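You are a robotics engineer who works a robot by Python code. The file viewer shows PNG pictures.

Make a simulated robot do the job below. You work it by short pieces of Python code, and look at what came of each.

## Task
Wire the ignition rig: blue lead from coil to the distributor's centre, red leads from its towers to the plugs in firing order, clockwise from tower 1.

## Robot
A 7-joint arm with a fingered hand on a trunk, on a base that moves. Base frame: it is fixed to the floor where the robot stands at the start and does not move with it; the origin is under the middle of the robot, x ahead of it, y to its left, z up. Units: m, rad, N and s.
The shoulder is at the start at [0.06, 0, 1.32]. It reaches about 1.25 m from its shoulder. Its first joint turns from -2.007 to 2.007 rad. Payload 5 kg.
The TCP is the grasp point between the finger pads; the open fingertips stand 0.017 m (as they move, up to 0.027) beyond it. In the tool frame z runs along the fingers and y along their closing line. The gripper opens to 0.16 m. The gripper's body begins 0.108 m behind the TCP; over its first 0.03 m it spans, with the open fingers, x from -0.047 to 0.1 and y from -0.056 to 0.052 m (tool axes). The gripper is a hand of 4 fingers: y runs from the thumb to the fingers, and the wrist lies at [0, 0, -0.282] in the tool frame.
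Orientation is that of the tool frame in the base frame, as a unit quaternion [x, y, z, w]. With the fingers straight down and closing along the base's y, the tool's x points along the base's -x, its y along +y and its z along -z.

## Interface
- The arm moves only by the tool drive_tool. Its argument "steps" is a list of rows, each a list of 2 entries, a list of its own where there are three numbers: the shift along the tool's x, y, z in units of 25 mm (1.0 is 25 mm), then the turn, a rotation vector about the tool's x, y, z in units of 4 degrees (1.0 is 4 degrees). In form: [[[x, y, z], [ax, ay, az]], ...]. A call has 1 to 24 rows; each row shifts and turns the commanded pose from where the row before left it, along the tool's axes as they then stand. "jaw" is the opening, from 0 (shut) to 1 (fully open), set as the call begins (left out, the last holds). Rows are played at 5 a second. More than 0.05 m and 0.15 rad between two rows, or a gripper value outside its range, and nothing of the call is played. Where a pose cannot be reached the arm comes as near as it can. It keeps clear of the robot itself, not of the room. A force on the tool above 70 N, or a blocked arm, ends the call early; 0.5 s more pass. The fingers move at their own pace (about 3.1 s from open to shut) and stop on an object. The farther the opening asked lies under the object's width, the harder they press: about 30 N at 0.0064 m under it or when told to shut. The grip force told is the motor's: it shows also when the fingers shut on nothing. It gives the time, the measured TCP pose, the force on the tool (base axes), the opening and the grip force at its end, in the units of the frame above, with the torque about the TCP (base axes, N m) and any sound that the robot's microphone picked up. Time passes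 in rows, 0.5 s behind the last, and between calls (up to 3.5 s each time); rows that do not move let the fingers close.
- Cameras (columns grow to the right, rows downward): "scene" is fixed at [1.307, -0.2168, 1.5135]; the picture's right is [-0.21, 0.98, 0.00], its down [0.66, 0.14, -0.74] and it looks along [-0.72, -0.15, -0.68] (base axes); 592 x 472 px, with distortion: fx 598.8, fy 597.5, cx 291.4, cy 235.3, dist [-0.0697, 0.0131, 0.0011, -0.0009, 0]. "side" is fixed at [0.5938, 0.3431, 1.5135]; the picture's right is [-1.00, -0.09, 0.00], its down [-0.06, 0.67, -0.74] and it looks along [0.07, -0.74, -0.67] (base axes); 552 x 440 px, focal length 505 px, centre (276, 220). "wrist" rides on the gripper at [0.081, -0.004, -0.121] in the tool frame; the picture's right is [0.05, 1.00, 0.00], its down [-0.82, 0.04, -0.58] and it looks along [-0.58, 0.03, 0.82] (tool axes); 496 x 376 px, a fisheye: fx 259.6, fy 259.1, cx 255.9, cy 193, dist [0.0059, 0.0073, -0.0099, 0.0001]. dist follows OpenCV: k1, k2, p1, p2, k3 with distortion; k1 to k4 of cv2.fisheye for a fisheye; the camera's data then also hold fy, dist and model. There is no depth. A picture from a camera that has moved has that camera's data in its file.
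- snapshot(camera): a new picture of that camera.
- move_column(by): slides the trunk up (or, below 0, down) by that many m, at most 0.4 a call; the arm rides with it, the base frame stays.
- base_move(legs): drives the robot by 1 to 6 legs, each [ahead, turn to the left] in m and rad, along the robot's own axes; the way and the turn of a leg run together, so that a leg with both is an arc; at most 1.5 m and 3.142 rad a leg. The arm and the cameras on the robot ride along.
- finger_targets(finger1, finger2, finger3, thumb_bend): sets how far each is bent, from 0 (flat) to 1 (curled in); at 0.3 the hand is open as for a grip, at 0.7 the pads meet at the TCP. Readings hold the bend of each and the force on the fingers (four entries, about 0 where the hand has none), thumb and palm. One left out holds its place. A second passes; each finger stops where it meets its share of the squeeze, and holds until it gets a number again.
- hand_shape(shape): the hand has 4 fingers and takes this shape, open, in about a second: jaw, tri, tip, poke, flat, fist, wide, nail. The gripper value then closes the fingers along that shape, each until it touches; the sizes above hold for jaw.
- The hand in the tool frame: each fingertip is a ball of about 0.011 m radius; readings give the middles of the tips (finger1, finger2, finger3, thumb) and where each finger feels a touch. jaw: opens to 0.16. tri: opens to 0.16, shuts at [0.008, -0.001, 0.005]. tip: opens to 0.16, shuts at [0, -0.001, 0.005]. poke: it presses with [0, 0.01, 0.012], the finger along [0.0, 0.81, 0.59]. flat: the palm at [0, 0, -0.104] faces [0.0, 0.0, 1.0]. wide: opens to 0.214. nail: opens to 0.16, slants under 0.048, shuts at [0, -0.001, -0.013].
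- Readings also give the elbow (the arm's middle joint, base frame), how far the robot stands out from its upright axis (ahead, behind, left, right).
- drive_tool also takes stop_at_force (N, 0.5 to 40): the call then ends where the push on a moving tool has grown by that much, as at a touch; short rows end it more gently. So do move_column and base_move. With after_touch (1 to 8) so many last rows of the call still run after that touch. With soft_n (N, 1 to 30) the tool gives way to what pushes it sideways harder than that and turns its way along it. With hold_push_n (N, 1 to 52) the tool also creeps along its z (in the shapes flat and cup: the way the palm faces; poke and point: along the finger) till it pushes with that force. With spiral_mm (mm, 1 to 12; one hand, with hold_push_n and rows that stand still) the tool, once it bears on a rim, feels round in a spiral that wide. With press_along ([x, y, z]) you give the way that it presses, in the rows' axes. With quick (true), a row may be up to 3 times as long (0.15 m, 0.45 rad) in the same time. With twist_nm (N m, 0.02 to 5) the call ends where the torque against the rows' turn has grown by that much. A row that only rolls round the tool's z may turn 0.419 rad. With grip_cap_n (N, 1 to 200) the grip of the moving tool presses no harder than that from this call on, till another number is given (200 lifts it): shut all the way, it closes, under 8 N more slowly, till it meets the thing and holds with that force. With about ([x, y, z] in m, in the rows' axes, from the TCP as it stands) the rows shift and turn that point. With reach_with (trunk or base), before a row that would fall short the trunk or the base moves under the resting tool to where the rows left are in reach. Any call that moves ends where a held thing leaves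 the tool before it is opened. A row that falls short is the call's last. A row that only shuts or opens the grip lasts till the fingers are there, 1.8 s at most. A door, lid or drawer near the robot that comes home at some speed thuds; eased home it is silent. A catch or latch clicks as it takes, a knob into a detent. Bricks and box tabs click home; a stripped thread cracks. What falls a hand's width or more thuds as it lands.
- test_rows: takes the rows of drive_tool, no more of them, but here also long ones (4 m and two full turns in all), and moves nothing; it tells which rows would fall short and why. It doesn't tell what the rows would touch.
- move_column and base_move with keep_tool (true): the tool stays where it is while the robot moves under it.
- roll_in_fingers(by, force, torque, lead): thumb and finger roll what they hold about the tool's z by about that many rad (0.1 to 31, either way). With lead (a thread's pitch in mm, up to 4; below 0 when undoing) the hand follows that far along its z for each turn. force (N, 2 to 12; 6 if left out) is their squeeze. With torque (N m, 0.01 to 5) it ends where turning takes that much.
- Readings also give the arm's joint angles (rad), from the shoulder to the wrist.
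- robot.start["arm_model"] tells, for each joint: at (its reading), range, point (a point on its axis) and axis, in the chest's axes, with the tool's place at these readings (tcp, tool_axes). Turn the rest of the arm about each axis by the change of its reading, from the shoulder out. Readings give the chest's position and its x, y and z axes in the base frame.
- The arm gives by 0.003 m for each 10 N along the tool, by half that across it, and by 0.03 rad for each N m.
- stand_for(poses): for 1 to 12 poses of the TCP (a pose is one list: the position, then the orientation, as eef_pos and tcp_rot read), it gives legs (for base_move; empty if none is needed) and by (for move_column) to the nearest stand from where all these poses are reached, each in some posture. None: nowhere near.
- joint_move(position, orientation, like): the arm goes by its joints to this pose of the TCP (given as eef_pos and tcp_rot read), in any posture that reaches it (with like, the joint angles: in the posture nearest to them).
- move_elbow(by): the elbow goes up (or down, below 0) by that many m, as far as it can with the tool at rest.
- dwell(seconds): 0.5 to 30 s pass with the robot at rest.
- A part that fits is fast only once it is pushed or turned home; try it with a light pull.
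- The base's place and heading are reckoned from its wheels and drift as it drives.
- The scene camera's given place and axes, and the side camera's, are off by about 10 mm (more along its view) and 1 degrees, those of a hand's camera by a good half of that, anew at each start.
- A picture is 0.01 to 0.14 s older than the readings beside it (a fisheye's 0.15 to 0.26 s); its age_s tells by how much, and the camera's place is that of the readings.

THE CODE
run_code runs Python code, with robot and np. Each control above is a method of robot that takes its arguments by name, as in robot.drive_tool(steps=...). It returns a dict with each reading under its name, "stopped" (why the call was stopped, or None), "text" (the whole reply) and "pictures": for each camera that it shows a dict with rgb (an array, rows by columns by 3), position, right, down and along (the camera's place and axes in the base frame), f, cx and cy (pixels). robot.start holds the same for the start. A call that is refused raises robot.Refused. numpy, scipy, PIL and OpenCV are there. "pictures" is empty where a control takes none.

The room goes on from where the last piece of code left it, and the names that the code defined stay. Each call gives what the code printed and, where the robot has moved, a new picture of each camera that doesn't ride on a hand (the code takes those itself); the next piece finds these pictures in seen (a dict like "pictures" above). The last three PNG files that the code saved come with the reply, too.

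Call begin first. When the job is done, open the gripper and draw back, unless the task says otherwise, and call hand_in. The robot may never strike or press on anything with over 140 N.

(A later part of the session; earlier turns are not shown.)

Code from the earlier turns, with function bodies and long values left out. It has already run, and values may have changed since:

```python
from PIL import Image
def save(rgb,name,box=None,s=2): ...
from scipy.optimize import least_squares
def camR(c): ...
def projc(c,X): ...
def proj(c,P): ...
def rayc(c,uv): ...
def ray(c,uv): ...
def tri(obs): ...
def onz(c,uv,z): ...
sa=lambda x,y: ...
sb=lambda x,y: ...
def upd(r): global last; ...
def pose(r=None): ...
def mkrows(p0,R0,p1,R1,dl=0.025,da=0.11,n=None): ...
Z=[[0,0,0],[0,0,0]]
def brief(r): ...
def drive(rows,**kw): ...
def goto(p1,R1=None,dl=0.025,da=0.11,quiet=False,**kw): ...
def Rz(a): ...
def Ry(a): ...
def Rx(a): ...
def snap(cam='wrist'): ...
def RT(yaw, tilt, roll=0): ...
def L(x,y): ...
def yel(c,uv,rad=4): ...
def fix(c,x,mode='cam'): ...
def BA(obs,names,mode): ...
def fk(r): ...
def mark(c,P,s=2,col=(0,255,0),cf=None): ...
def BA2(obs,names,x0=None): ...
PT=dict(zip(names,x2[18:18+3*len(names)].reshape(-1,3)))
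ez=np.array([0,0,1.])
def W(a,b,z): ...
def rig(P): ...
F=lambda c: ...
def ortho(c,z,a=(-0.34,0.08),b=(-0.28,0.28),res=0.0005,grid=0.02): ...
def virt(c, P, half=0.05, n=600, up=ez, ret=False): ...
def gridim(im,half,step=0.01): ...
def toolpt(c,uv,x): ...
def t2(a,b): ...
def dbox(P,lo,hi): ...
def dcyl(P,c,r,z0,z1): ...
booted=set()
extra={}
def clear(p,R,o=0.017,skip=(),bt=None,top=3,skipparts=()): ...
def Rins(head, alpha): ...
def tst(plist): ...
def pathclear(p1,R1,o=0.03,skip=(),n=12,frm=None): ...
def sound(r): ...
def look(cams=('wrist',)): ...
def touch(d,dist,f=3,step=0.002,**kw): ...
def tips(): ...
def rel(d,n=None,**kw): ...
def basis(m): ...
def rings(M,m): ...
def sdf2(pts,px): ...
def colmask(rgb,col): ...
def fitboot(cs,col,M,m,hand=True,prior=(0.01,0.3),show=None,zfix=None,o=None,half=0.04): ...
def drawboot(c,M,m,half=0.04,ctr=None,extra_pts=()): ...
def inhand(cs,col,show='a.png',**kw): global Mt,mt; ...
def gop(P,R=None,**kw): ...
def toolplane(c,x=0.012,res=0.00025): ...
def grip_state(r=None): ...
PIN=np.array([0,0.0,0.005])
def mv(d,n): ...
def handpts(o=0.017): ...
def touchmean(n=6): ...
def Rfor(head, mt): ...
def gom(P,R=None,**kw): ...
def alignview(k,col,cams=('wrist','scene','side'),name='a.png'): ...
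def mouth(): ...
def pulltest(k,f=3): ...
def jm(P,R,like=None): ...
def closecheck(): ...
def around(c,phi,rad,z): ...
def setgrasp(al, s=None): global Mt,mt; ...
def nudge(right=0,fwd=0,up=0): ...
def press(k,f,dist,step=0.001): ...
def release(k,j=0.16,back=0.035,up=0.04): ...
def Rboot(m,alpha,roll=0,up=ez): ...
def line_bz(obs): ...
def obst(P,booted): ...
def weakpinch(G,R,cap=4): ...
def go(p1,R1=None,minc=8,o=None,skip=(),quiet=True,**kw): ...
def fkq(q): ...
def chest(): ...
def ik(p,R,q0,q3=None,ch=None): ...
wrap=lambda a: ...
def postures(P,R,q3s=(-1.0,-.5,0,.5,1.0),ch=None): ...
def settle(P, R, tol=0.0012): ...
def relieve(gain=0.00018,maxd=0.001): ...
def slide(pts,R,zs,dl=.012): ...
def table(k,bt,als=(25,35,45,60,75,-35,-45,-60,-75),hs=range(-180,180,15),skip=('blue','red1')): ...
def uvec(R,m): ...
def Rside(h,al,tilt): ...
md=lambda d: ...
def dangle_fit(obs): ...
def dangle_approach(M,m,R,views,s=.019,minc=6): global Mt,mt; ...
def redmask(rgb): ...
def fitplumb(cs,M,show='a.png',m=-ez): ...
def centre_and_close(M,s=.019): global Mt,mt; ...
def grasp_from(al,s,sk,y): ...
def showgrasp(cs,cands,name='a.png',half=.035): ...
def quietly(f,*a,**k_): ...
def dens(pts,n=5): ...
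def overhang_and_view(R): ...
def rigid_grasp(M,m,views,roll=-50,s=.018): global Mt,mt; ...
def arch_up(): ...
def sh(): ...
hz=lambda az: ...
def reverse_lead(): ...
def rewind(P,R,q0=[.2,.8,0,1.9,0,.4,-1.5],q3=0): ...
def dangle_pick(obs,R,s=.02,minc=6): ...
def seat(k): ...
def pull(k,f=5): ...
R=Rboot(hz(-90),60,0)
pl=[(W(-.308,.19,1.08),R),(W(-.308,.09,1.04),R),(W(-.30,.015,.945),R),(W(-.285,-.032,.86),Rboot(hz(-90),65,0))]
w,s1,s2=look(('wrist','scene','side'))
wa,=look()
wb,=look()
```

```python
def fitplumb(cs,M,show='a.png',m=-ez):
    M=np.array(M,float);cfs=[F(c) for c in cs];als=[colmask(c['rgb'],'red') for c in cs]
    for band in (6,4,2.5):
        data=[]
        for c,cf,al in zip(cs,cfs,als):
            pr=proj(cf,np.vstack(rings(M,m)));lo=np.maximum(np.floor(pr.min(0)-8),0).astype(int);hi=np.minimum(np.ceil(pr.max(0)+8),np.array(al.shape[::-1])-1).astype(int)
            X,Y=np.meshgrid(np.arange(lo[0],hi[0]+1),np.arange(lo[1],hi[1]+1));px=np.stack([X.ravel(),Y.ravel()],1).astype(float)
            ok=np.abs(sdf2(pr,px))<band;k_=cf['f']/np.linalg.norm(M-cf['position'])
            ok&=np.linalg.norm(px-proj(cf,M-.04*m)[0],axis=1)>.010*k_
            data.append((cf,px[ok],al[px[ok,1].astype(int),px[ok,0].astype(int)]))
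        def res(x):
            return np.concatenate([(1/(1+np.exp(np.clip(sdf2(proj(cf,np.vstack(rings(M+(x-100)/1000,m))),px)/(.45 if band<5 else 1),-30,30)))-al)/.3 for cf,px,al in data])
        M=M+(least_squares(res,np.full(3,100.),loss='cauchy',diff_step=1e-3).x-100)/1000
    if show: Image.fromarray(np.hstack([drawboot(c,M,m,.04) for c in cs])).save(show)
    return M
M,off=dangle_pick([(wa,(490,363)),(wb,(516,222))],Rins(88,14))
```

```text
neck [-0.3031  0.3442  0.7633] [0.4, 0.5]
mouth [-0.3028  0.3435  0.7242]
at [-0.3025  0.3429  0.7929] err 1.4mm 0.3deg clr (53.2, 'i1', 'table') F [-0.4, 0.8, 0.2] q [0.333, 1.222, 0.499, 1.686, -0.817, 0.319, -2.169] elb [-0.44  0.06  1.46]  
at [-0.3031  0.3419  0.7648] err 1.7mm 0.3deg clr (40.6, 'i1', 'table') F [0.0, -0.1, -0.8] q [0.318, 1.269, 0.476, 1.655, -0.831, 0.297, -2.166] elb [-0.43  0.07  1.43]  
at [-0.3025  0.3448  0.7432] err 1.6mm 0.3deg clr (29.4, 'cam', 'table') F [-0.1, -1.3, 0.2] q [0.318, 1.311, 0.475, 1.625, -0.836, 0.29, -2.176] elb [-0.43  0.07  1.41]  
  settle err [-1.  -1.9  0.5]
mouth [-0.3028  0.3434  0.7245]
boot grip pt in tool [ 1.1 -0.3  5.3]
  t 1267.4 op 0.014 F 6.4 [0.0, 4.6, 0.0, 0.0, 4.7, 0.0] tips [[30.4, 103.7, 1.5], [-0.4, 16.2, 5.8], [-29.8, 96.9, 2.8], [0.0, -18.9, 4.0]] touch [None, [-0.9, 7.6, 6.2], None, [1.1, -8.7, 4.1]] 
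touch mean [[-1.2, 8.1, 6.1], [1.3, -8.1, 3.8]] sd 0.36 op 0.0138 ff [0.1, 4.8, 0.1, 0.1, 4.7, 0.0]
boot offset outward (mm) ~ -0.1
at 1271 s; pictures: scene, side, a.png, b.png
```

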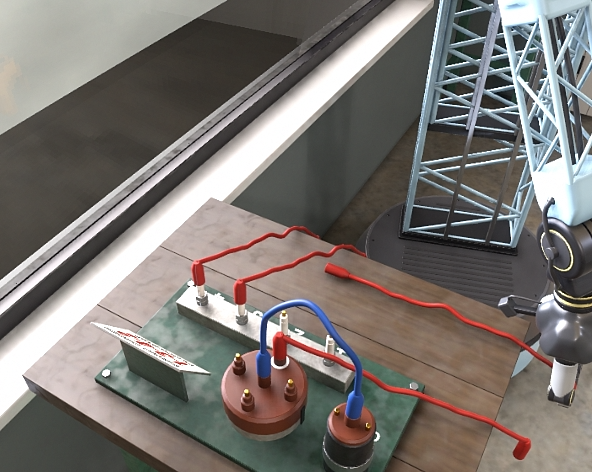

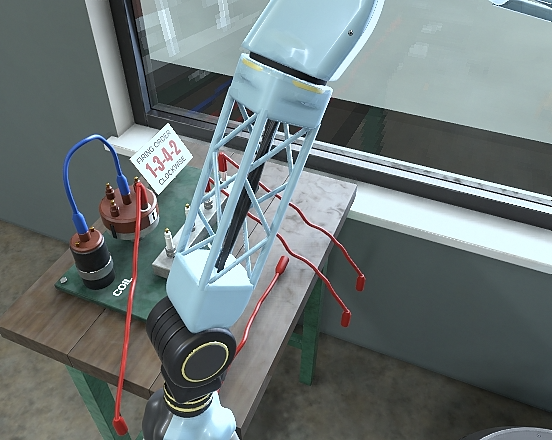

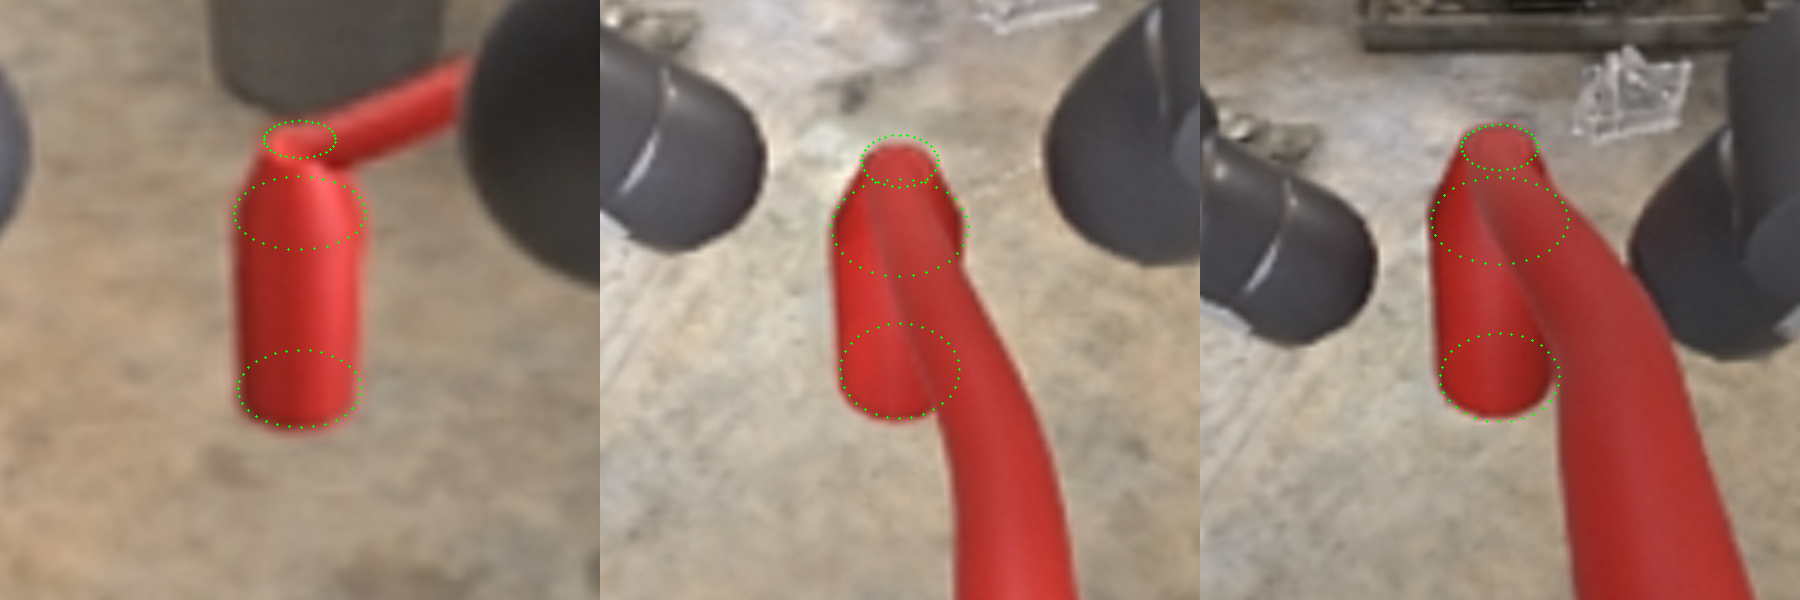

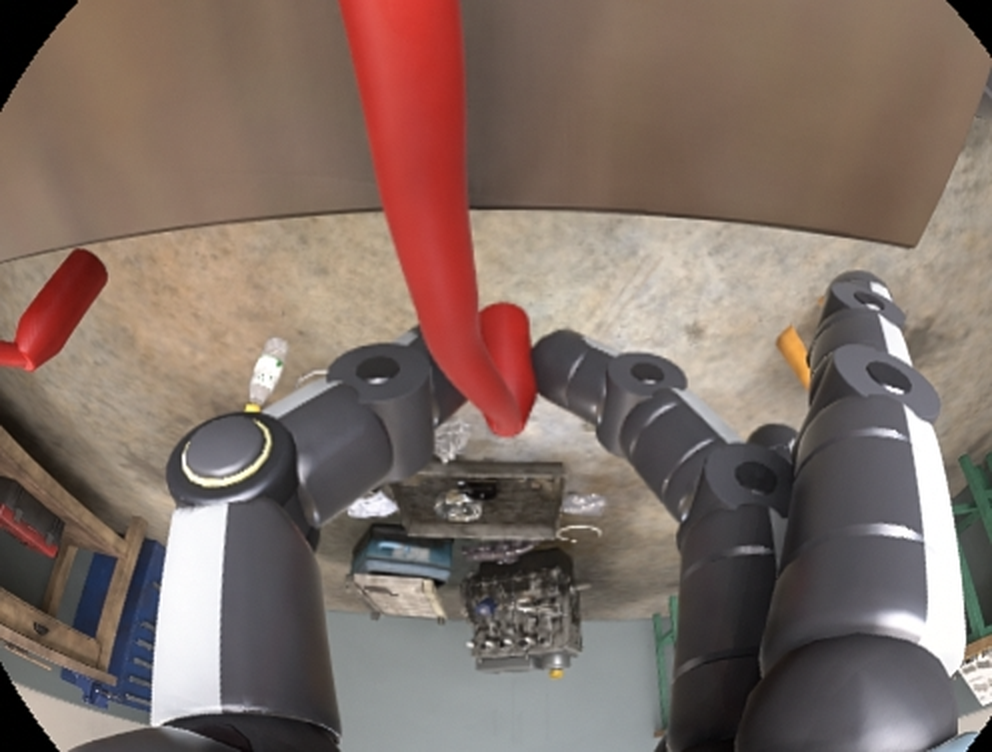

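```python
drive([Z]*3,jaw=0,grip_cap_n=25);drive([Z]*2);grip_state()
table('P2',booted,als=(14,),hs=range(-30,100,5),skip=())
Mt,mt=grasp_from(14,.019,0,0)
gop(W(-.302,.335,.83),dl=.012)
gop(W(-.30,.32,.94),Rins(86,14),dl=.02)
gop(W(-.295,.30,1.05),Rins(85,14),dl=.02)
upd(robot.dwell(seconds=2.0))
gop(W(-.21,.235,1.08),Rins(65,14),dl=.02)
gop(W(-.125,.15,1.10),Rins(35,14),dl=.02)
gop(W(-.10,.05,1.10),Rins(15,14),dl=.02)
gop(W(-.105,-.035,1.07),Rins(15,14),dl=.02)
w,s1,s2=look(('wrist','scene','side'));grip_state()
showgrasp([w,s1],[(8,.020,-1,0),(14,.019,-1,0),(20,.018,-1,0)])
```

```text
t 1272.3 op 0.0131 F 25.4 [0.0, 21.9, 0.1, 0.0, 21.9, 0.0] tips [[29.8, 101.5, 1.5], [0.8, 14.8, 6.3], [-30.1, 94.8, 4.4], [-0.4, -17.9, 3.3]] touch [None, [-0.3, 8.0, 5.0], None, [1.1, -8.8, 3.9]] 
P2 booted ['P3', 'P4', 'T1', 'TC', 'coil']
       -30  -25  -20  -15  -10   -5    0    5   10   15   20   25   30   35   40   45   50   55   60   65   70   75   80   85   90   95
  14     .    .    .    .    .    .    0    2    1    1    2    5    7   11   15   19   23   28   32   31   29   28   26   25   20   14
at [-0.3012  0.334   0.8299] err 1.2mm 0.2deg clr (28.3, 'cam', 'table') F [-0.4, -0.3, -1.0] q [0.384, 1.168, 0.545, 1.731, -0.81, 0.356, -2.183] elb [-0.44  0.04  1.49]  
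at [-0.3012  0.3216  0.9411] err 2.3mm 0.3deg clr (60.3, 'i1', 'table') F [-0.6, -0.1, -0.6] q [0.478, 1.0, 0.654, 1.824, -0.738, 0.461, -2.189] elb [-0.49 -0.    1.56]  
at [-0.296   0.2996  1.0492] err 1.4mm 0.4deg clr (137.6, 'i1', 'table') F [-0.5, -1.1, -0.1] q [0.616, 0.867, 0.806, 1.85, -0.635, 0.613, -2.267] elb [-0.53 -0.04  1.62]  
at [-0.2094  0.2338  1.0803] err 1.3mm 0.2deg clr (184.6, 't', 'blue') F [0.4, 1.3, 0.2] q [0.642, 0.843, 0.735, 1.714, -0.553, 0.651, -2.105] elb [-0.54 -0.06  1.63]  
at [-0.1246  0.1494  1.1003] err 0.8mm 0.2deg clr (107.6, 't', 'blue') F [0.8, 0.4, -0.3] q [0.595, 0.829, 0.562, 1.553, -0.466, 0.67, -1.759] elb [-0.54 -0.04  1.63]  
at [-0.1004  0.049   1.0989] err 1.6mm 0.1deg clr (80.2, 'nail', 'blue') F [0.1, 0.9, 0.1] q [0.62, 0.819, 0.44, 1.522, -0.415, 0.648, -1.557] elb [-0.54 -0.05  1.63]  
at [-0.1047 -0.0347  1.0717] err 1.7mm 0.3deg clr (80.3, 'nail', 'blue') F [0.2, -0.2, 0.1] q [0.738, 0.86, 0.452, 1.522, -0.421, 0.618, -1.67] elb [-0.55 -0.1   1.62]  
  t 1287.5 op 0.0131 F 25.0 [0.0, 22.0, 0.0, 0.0, 21.8, 0.1] tips [[29.8, 101.5, 1.5], [0.8, 14.8, 6.3], [-30.1, 94.8, 4.4], [-0.4, -17.9, 3.3]] touch [None, [0.8, 8.3, 5.2], None, [0.2, -8.9, 4.0]]
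at 1288 s; pictures: scene, side, a.png
```

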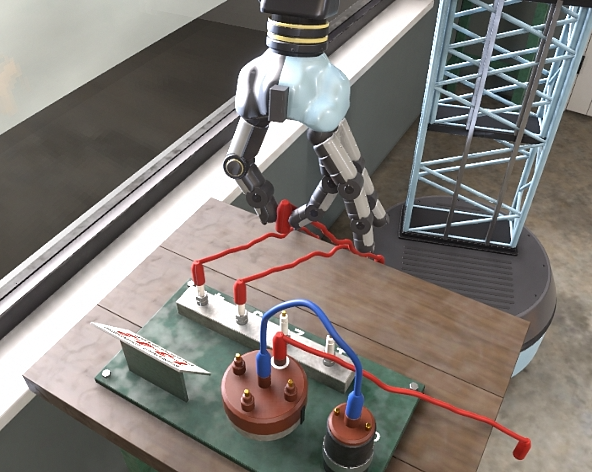

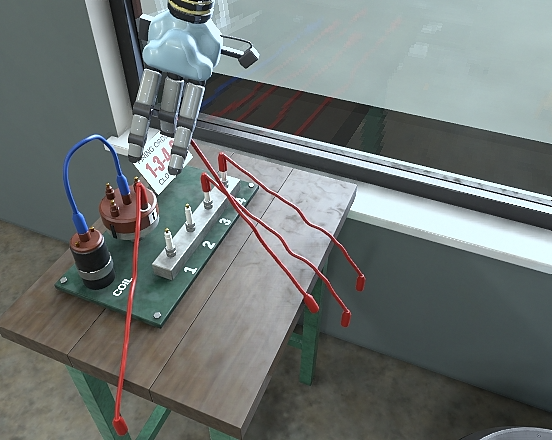

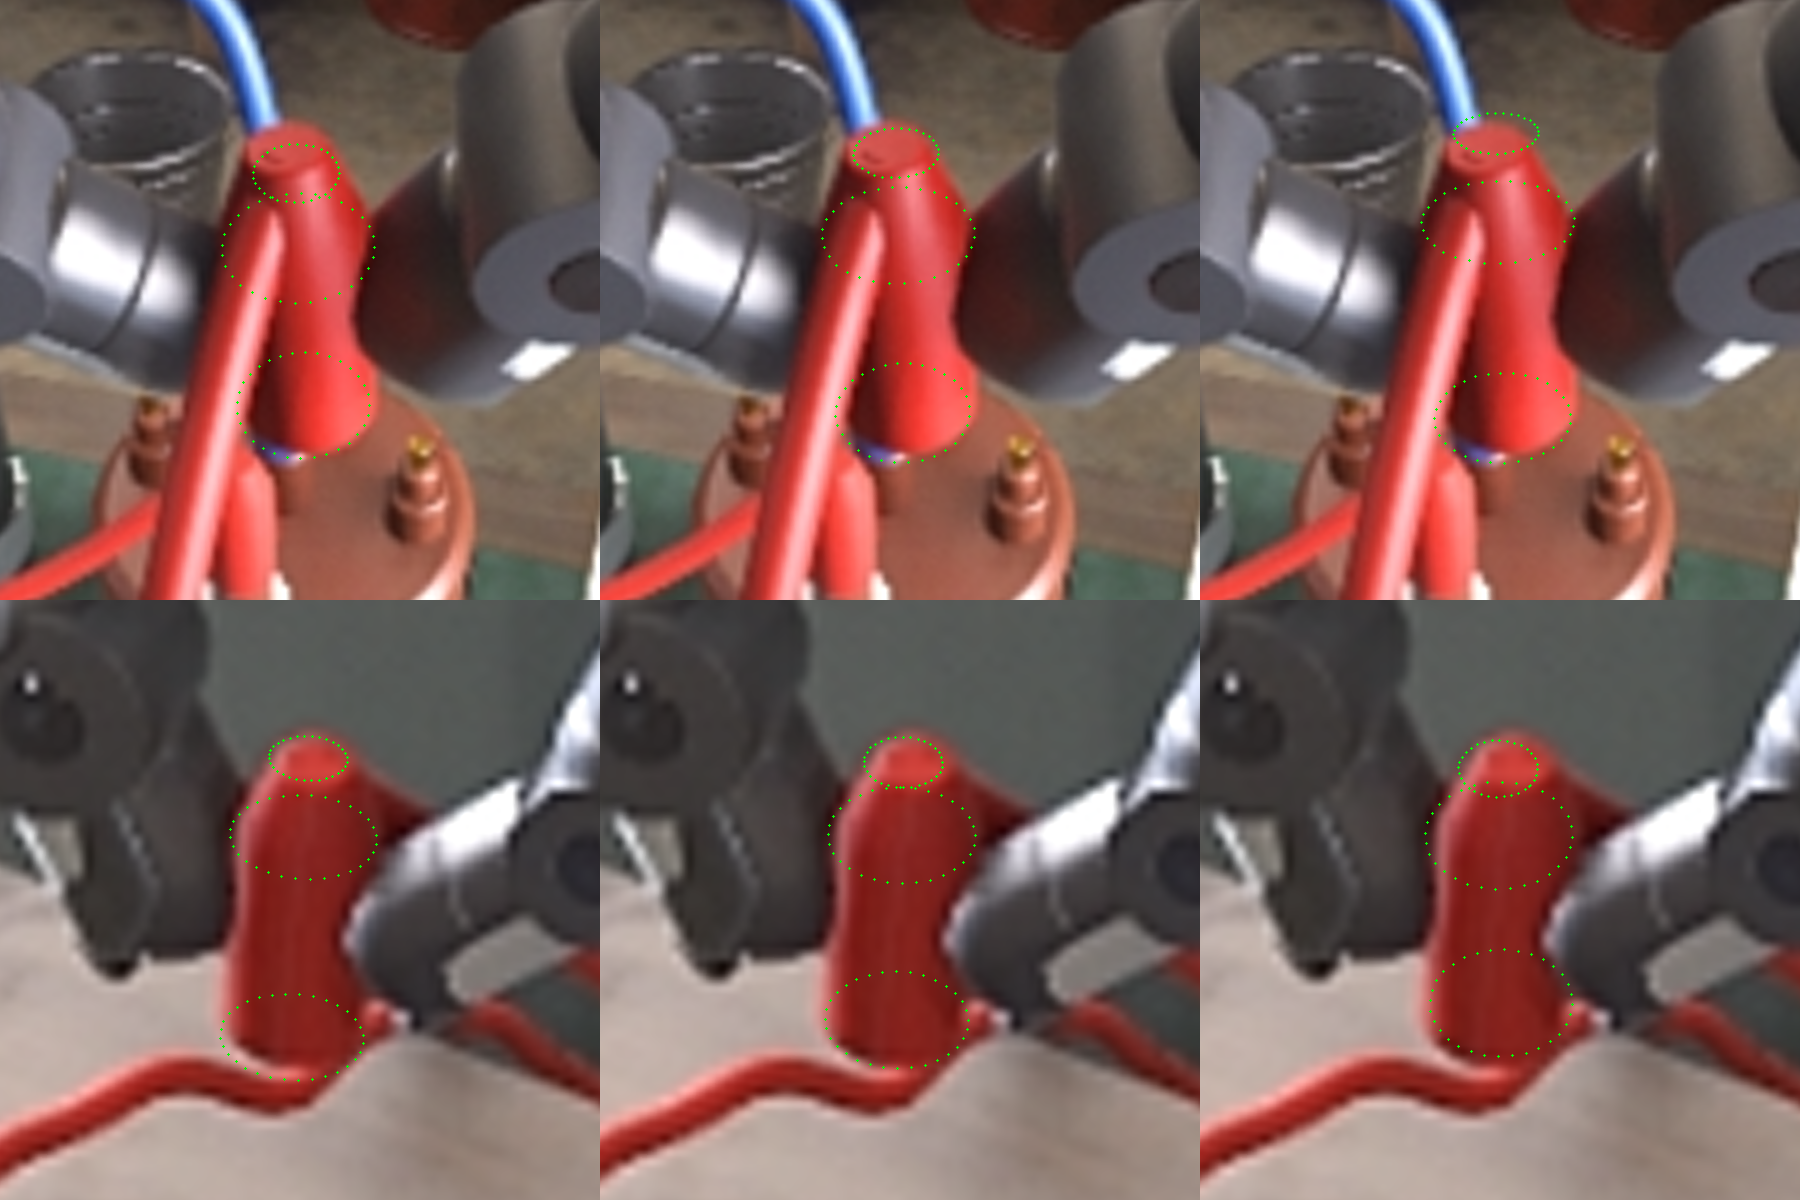

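```python
Mt,mt=grasp_from(14,.0183,-3,-.0002)
save(s2['rgb'],'a.png',box=(250,230,380,340),s=8)
save(s1['rgb'],'b.png',box=(310,200,440,310),s=8)
Pm,e=tri([(F(s1),(380,259)),(F(s2),(309,299))]);print(rig(Pm),e)
```

```text
[-0.3607  0.0035  0.7986] [0.5, 0.5]
at 1288 s; pictures: a.png, b.png
```

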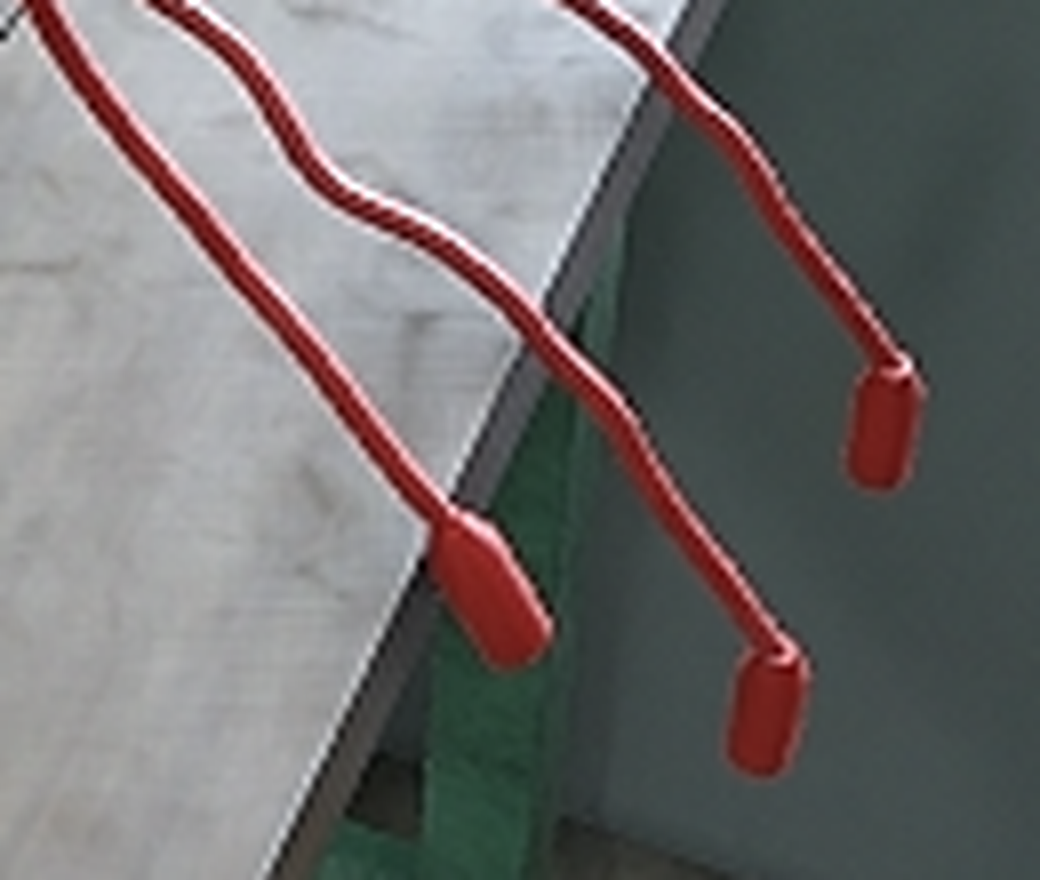

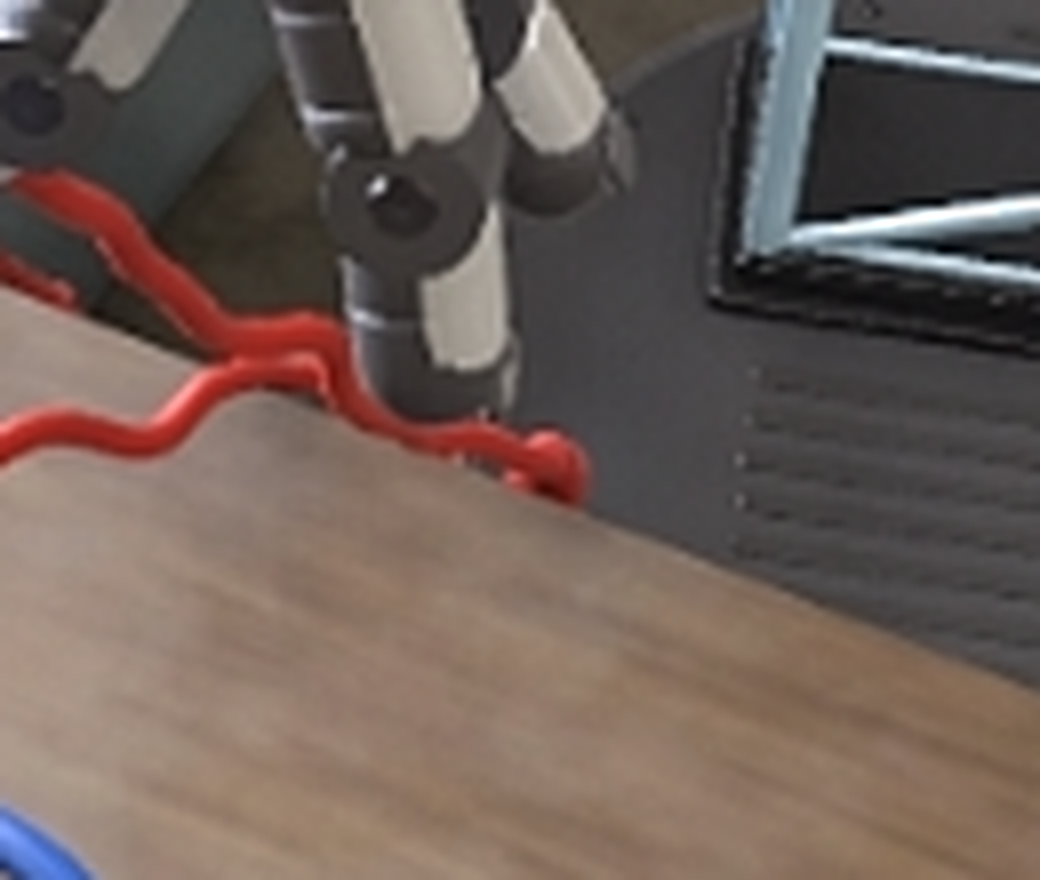

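```python
ims=[]
def sh2(): ims.append(np.array(Image.fromarray(snap('side')['rgb']).crop((200,180,380,340)).resize((720,640))))
gop(W(-.095,-.01,1.16),Rins(15,14),dl=.012);upd(robot.dwell(seconds=1.5));sh2()
gop(W(-.095,-.01,1.13),Rins(15,14),dl=.008);upd(robot.dwell(seconds=2.5));sh2()
Image.fromarray(np.hstack(ims)).save('a.png')
```

```text
at [-0.0949 -0.0089  1.1594] err 1.3mm 0.4deg clr (84.6, 'i3', 'blue') F [-0.1, -0.2, -0.4] q [0.723, 0.777, 0.496, 1.461, -0.375, 0.77, -1.667] elb [-0.57 -0.09  1.65]  
at [-0.0952 -0.0103  1.1312] err 1.2mm 0.2deg clr (97.9, 'i3', 'blue') F [-0.2, 0.2, 0.0] q [0.721, 0.806, 0.482, 1.48, -0.387, 0.716, -1.662] elb [-0.56 -0.09  1.64]
at 1295 s; pictures: scene, side, a.png
```

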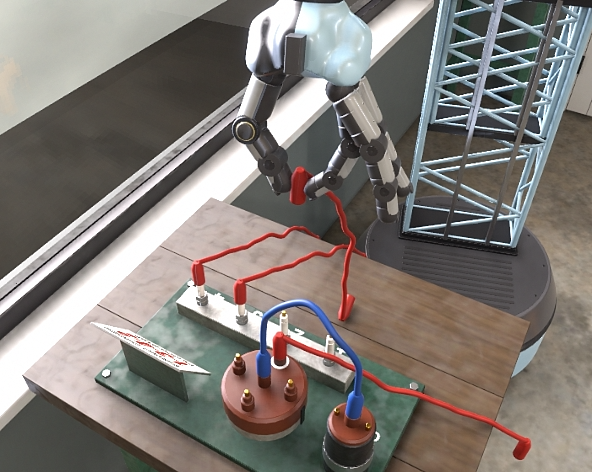

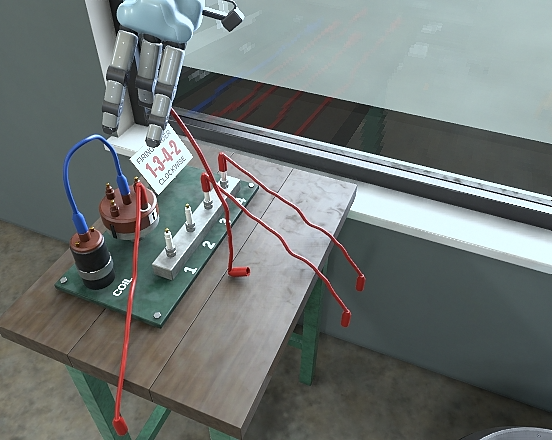

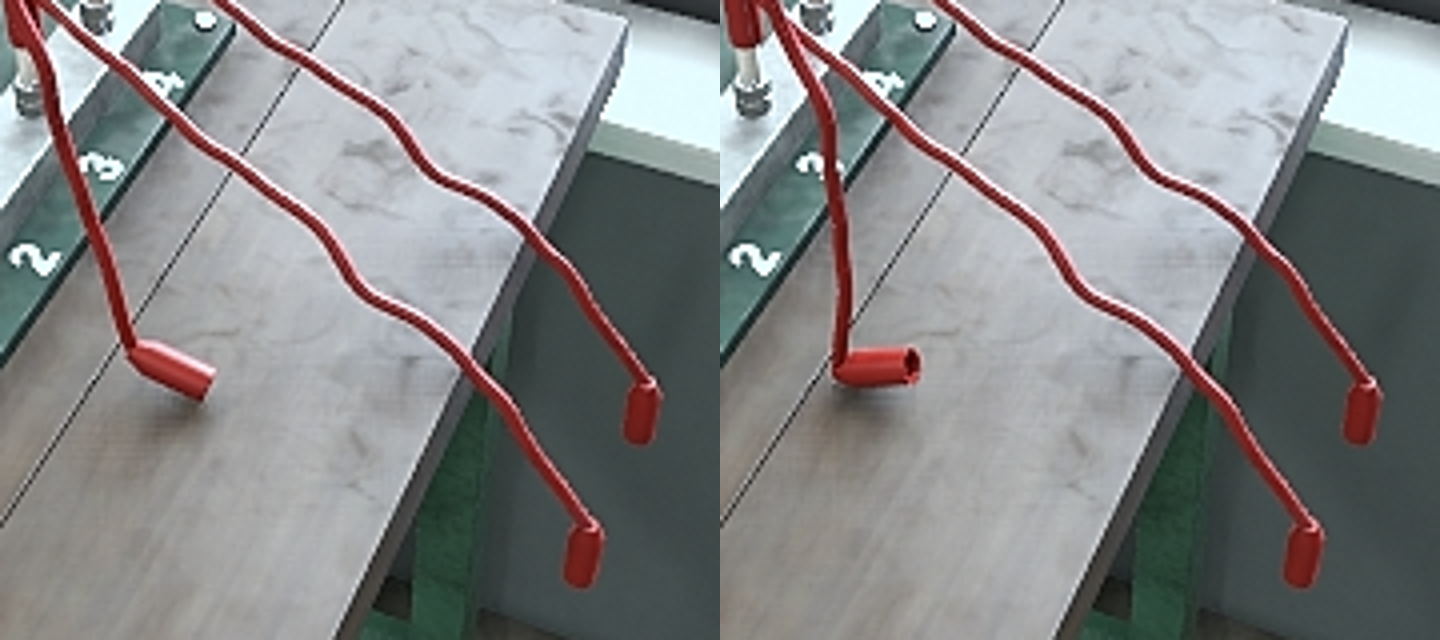

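```python
R=Rins(15,14)
gop(W(-.19,.03,1.19),R,dl=.01)
gop(W(-.21,.035,1.24),R,dl=.01)
gop(W(-.395,.05,1.24),R,dl=.01);upd(robot.dwell(seconds=1.5))
s2=snap('side');save(s2['rgb'],'a.png')
gop(W(-.395,.05,1.09),R,dl=.012)
gop(W(-.26,.025,1.07),R,dl=.012)
gop(W(-.15,-.012,1.01),Rins(22,14),dl=.012)
w,s1,s2=look(('wrist','scene','side'));grip_state()
showgrasp([w,s1],[(8,.0195,-3,0),(14,.0183,-3,0),(20,.0175,-3,0)],name='b.png')
```

```text
at [-0.1906  0.0318  1.1873] err 3.3mm 0.2deg clr (98.9, 'i3', 'blue') F [0.3, -0.2, -0.1] q [0.75, 0.576, 0.522, 1.756, -0.344, 0.661, -1.602] elb [-0.64 -0.06  1.72]  
at [-0.2098  0.0345  1.24  ] err 0.5mm 0.2deg clr (199.8, 'nail', 'blue') F [-1.0, -0.3, 0.0] q [0.791, 0.489, 0.565, 1.772, -0.29, 0.728, -1.634] elb [-0.67 -0.05  1.75]  
at [-0.3938  0.0483  1.2391] err 2.3mm 0.5deg clr (244.7, 'nail', 'blue') F [0.1, 0.5, -0.9] q [0.986, 0.15, 0.684, 2.238, -0.051, 0.545, -1.796] elb [-0.82 -0.    1.81]  
at [-0.395   0.0505  1.091 ] err 1.2mm 0.3deg clr (278.5, 'nail', 'table') F [0.6, -0.1, 0.7] q [0.684, 0.41, 0.386, 2.323, -0.379, 0.216, -1.503] elb [-0.7  -0.03  1.77]  
at [-0.2592  0.0249  1.0688] err 1.5mm 0.3deg clr (205.3, 'nail', 'red3') F [0.8, -0.3, 0.0] q [0.686, 0.62, 0.38, 1.991, -0.405, 0.351, -1.55] elb [-0.62 -0.06  1.71]  
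at [-0.1514 -0.0128  1.0117] err 2.4mm 0.1deg clr (93.5, 'ttip', 'P3') F [0.4, -0.8, -0.1] q [0.738, 0.876, 0.436, 1.662, -0.456, 0.48, -1.737] elb [-0.54 -0.11  1.61]  
  t 1316.0 op 0.013 F 24.9 [0.0, 21.9, 0.0, 0.0, 21.8, 0.1] tips [[29.8, 101.5, 1.5], [0.8, 14.8, 6.3], [-30.1, 94.8, 4.4], [-0.4, -17.9, 3.3]] touch [None, [0.0, 7.6, 4.9], None, [1.4, -9.2, 3.9]]
at 1316 s; pictures: scene, side, a.png, b.png
```

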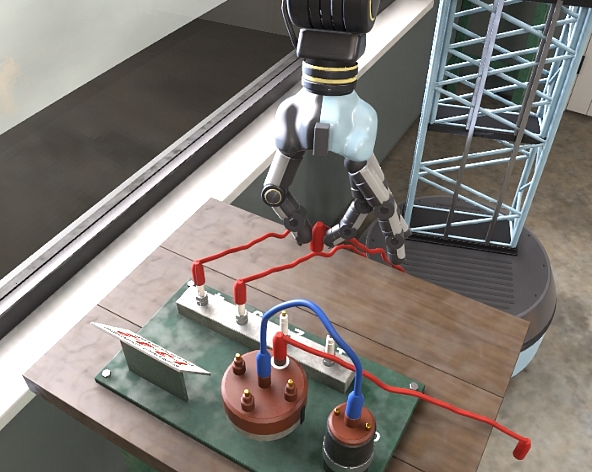

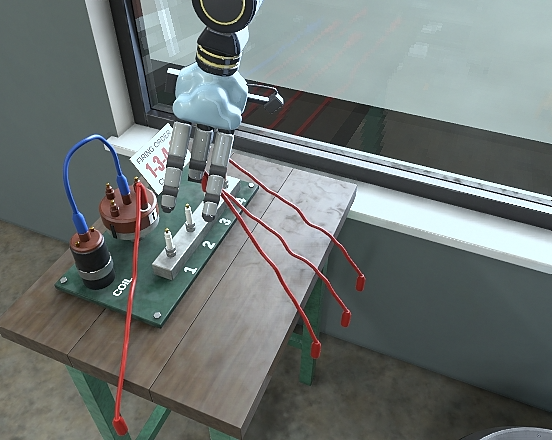

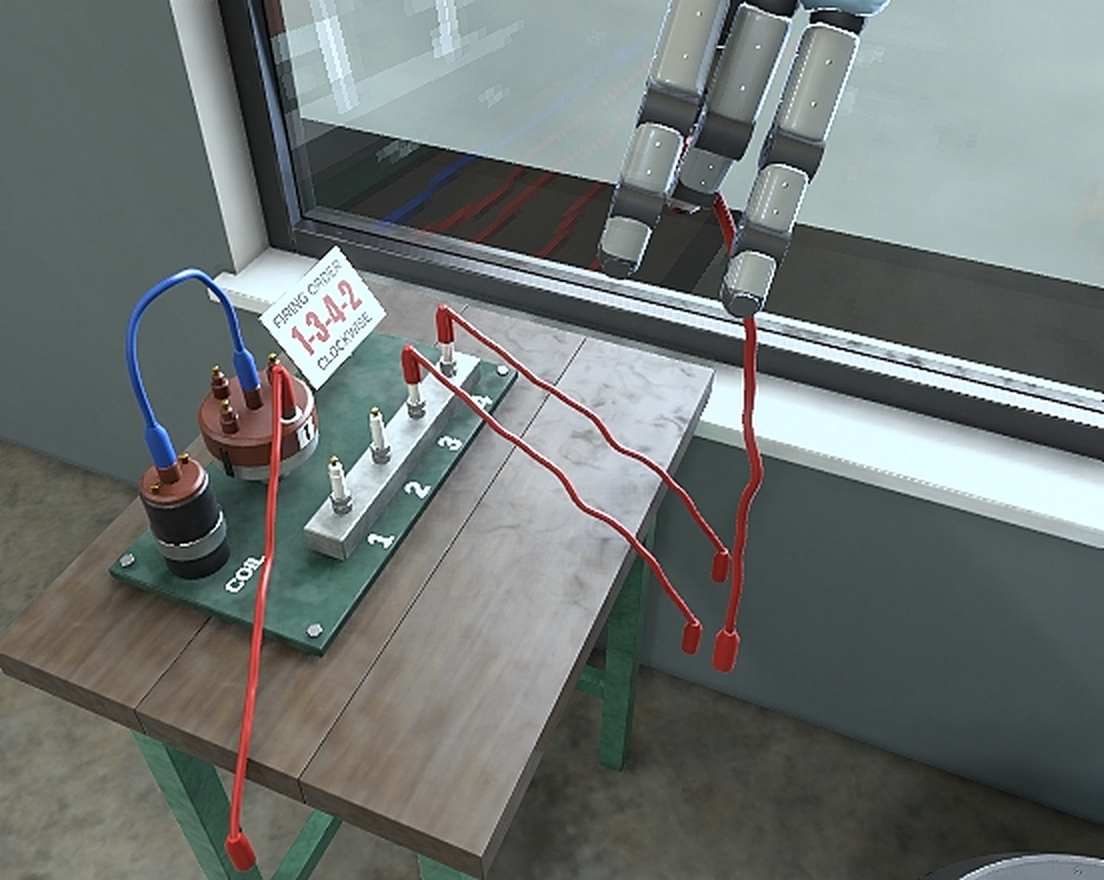

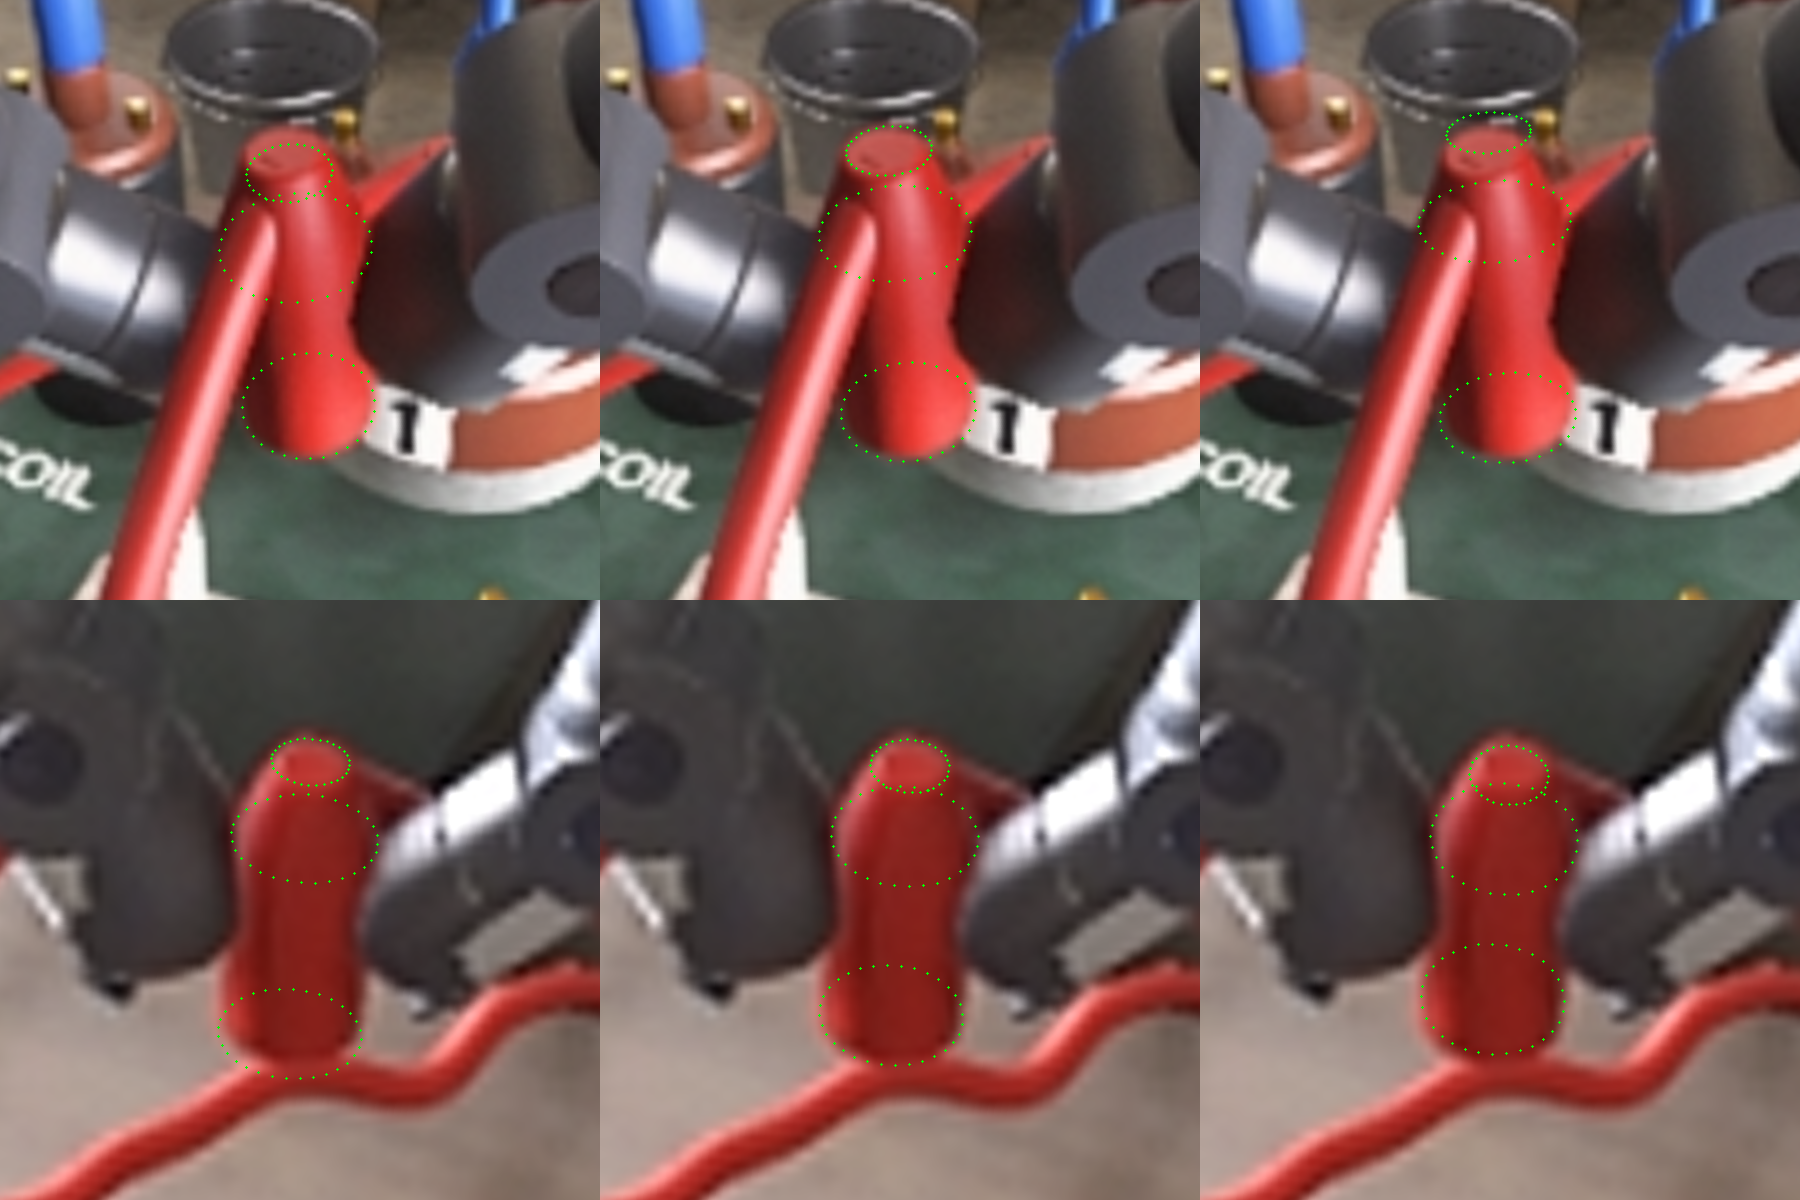

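```python
Mt,mt=grasp_from(14,.0183,-3,0)
k='P2';Ri=Rfor(20,mt)
gom(PT[k]+.06*ez,Ri,dl=.012)
gom(PT[k]+.028*ez,Ri,dl=.01,minc=3)
gom(PT[k]+.007*ez,Ri,skip=(k,),dl=.006,stop_at_force=5,minc=3)
cs=alignview(k,'red')
```

```text
at [-0.1046 -0.035   0.9782] err 1.1mm 0.3deg clr (47.7, 'ttip', 'P3') F [-0.2, -0.3, -0.9] q [0.768, 1.012, 0.471, 1.48, -0.428, 0.553, -1.787] elb [-0.51 -0.13  1.55]  
   mouth [-0.1046 -0.035   0.9601]
at [-0.1037 -0.0343  0.9437] err 2.2mm 0.4deg clr (26.7, 't', 'P3') F [0.6, -0.4, -0.9] q [0.759, 1.059, 0.456, 1.466, -0.443, 0.522, -1.792] elb [-0.5  -0.13  1.53]  
   mouth [-0.1037 -0.0344  0.9256]
at [-0.1066 -0.0349  0.9243] err 1.5mm 0.6deg clr (12.3, 't', 'P3') F [-0.7, -0.2, 0.2] q [0.745, 1.084, 0.44, 1.456, -0.447, 0.51, -1.78] elb [-0.5  -0.13  1.52]  
   mouth [-0.1068 -0.0351  0.9063]
at 1322 s; pictures: scene, side, a.png
```

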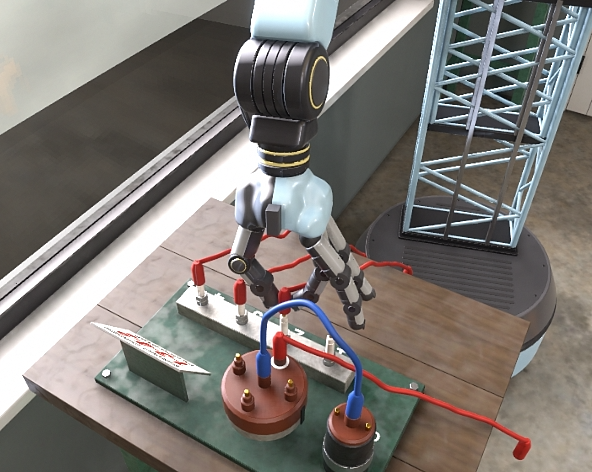

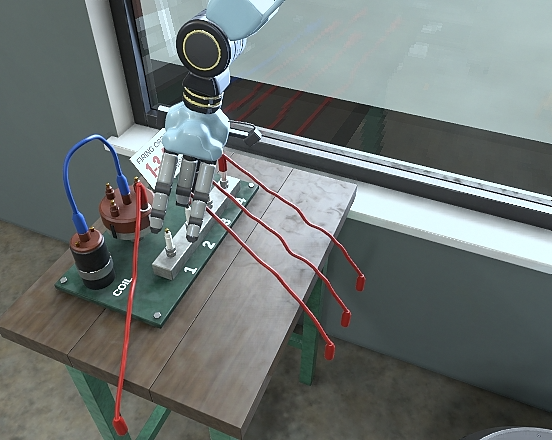

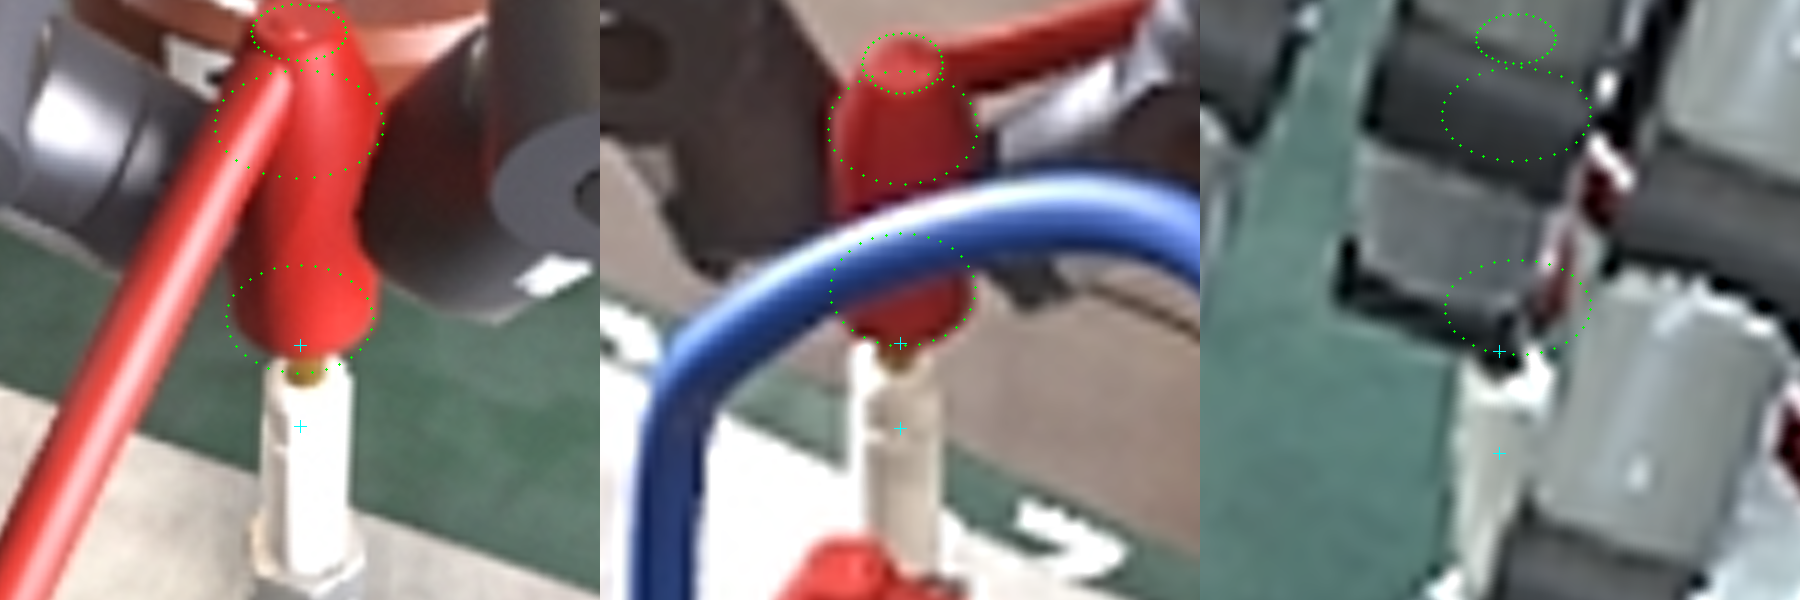

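```python
nudge(right=0.5,fwd=0,up=-1)
ok=seat(k);print(ok)
cs=alignview(k,'red')
```

```text
press 4 mouth-PT [-1.6 -0.9 -5.7] F [-0.3, 1.1, 0.7] T [-0.01, 0.0, 0.0] ff [0.1, 22.7, 0.1, 0.0, 22.1, 0.0] HEARD None | stopped in row 16: the force on the tool
  side force [-0.7  0.7  0.9] shift [-0.12  0.12  0.  ]
press 12 mouth-PT [ -1.7  -0.4 -14.7] F [-3.2, 0.2, 3.3] T [0.01, 0.02, -0.01] ff [0.1, 23.9, 0.0, 0.0, 23.6, 0.0] HEARD snap | stopped in row 24: the force on the tool
True
at 1333 s; pictures: scene, side, a.png
```

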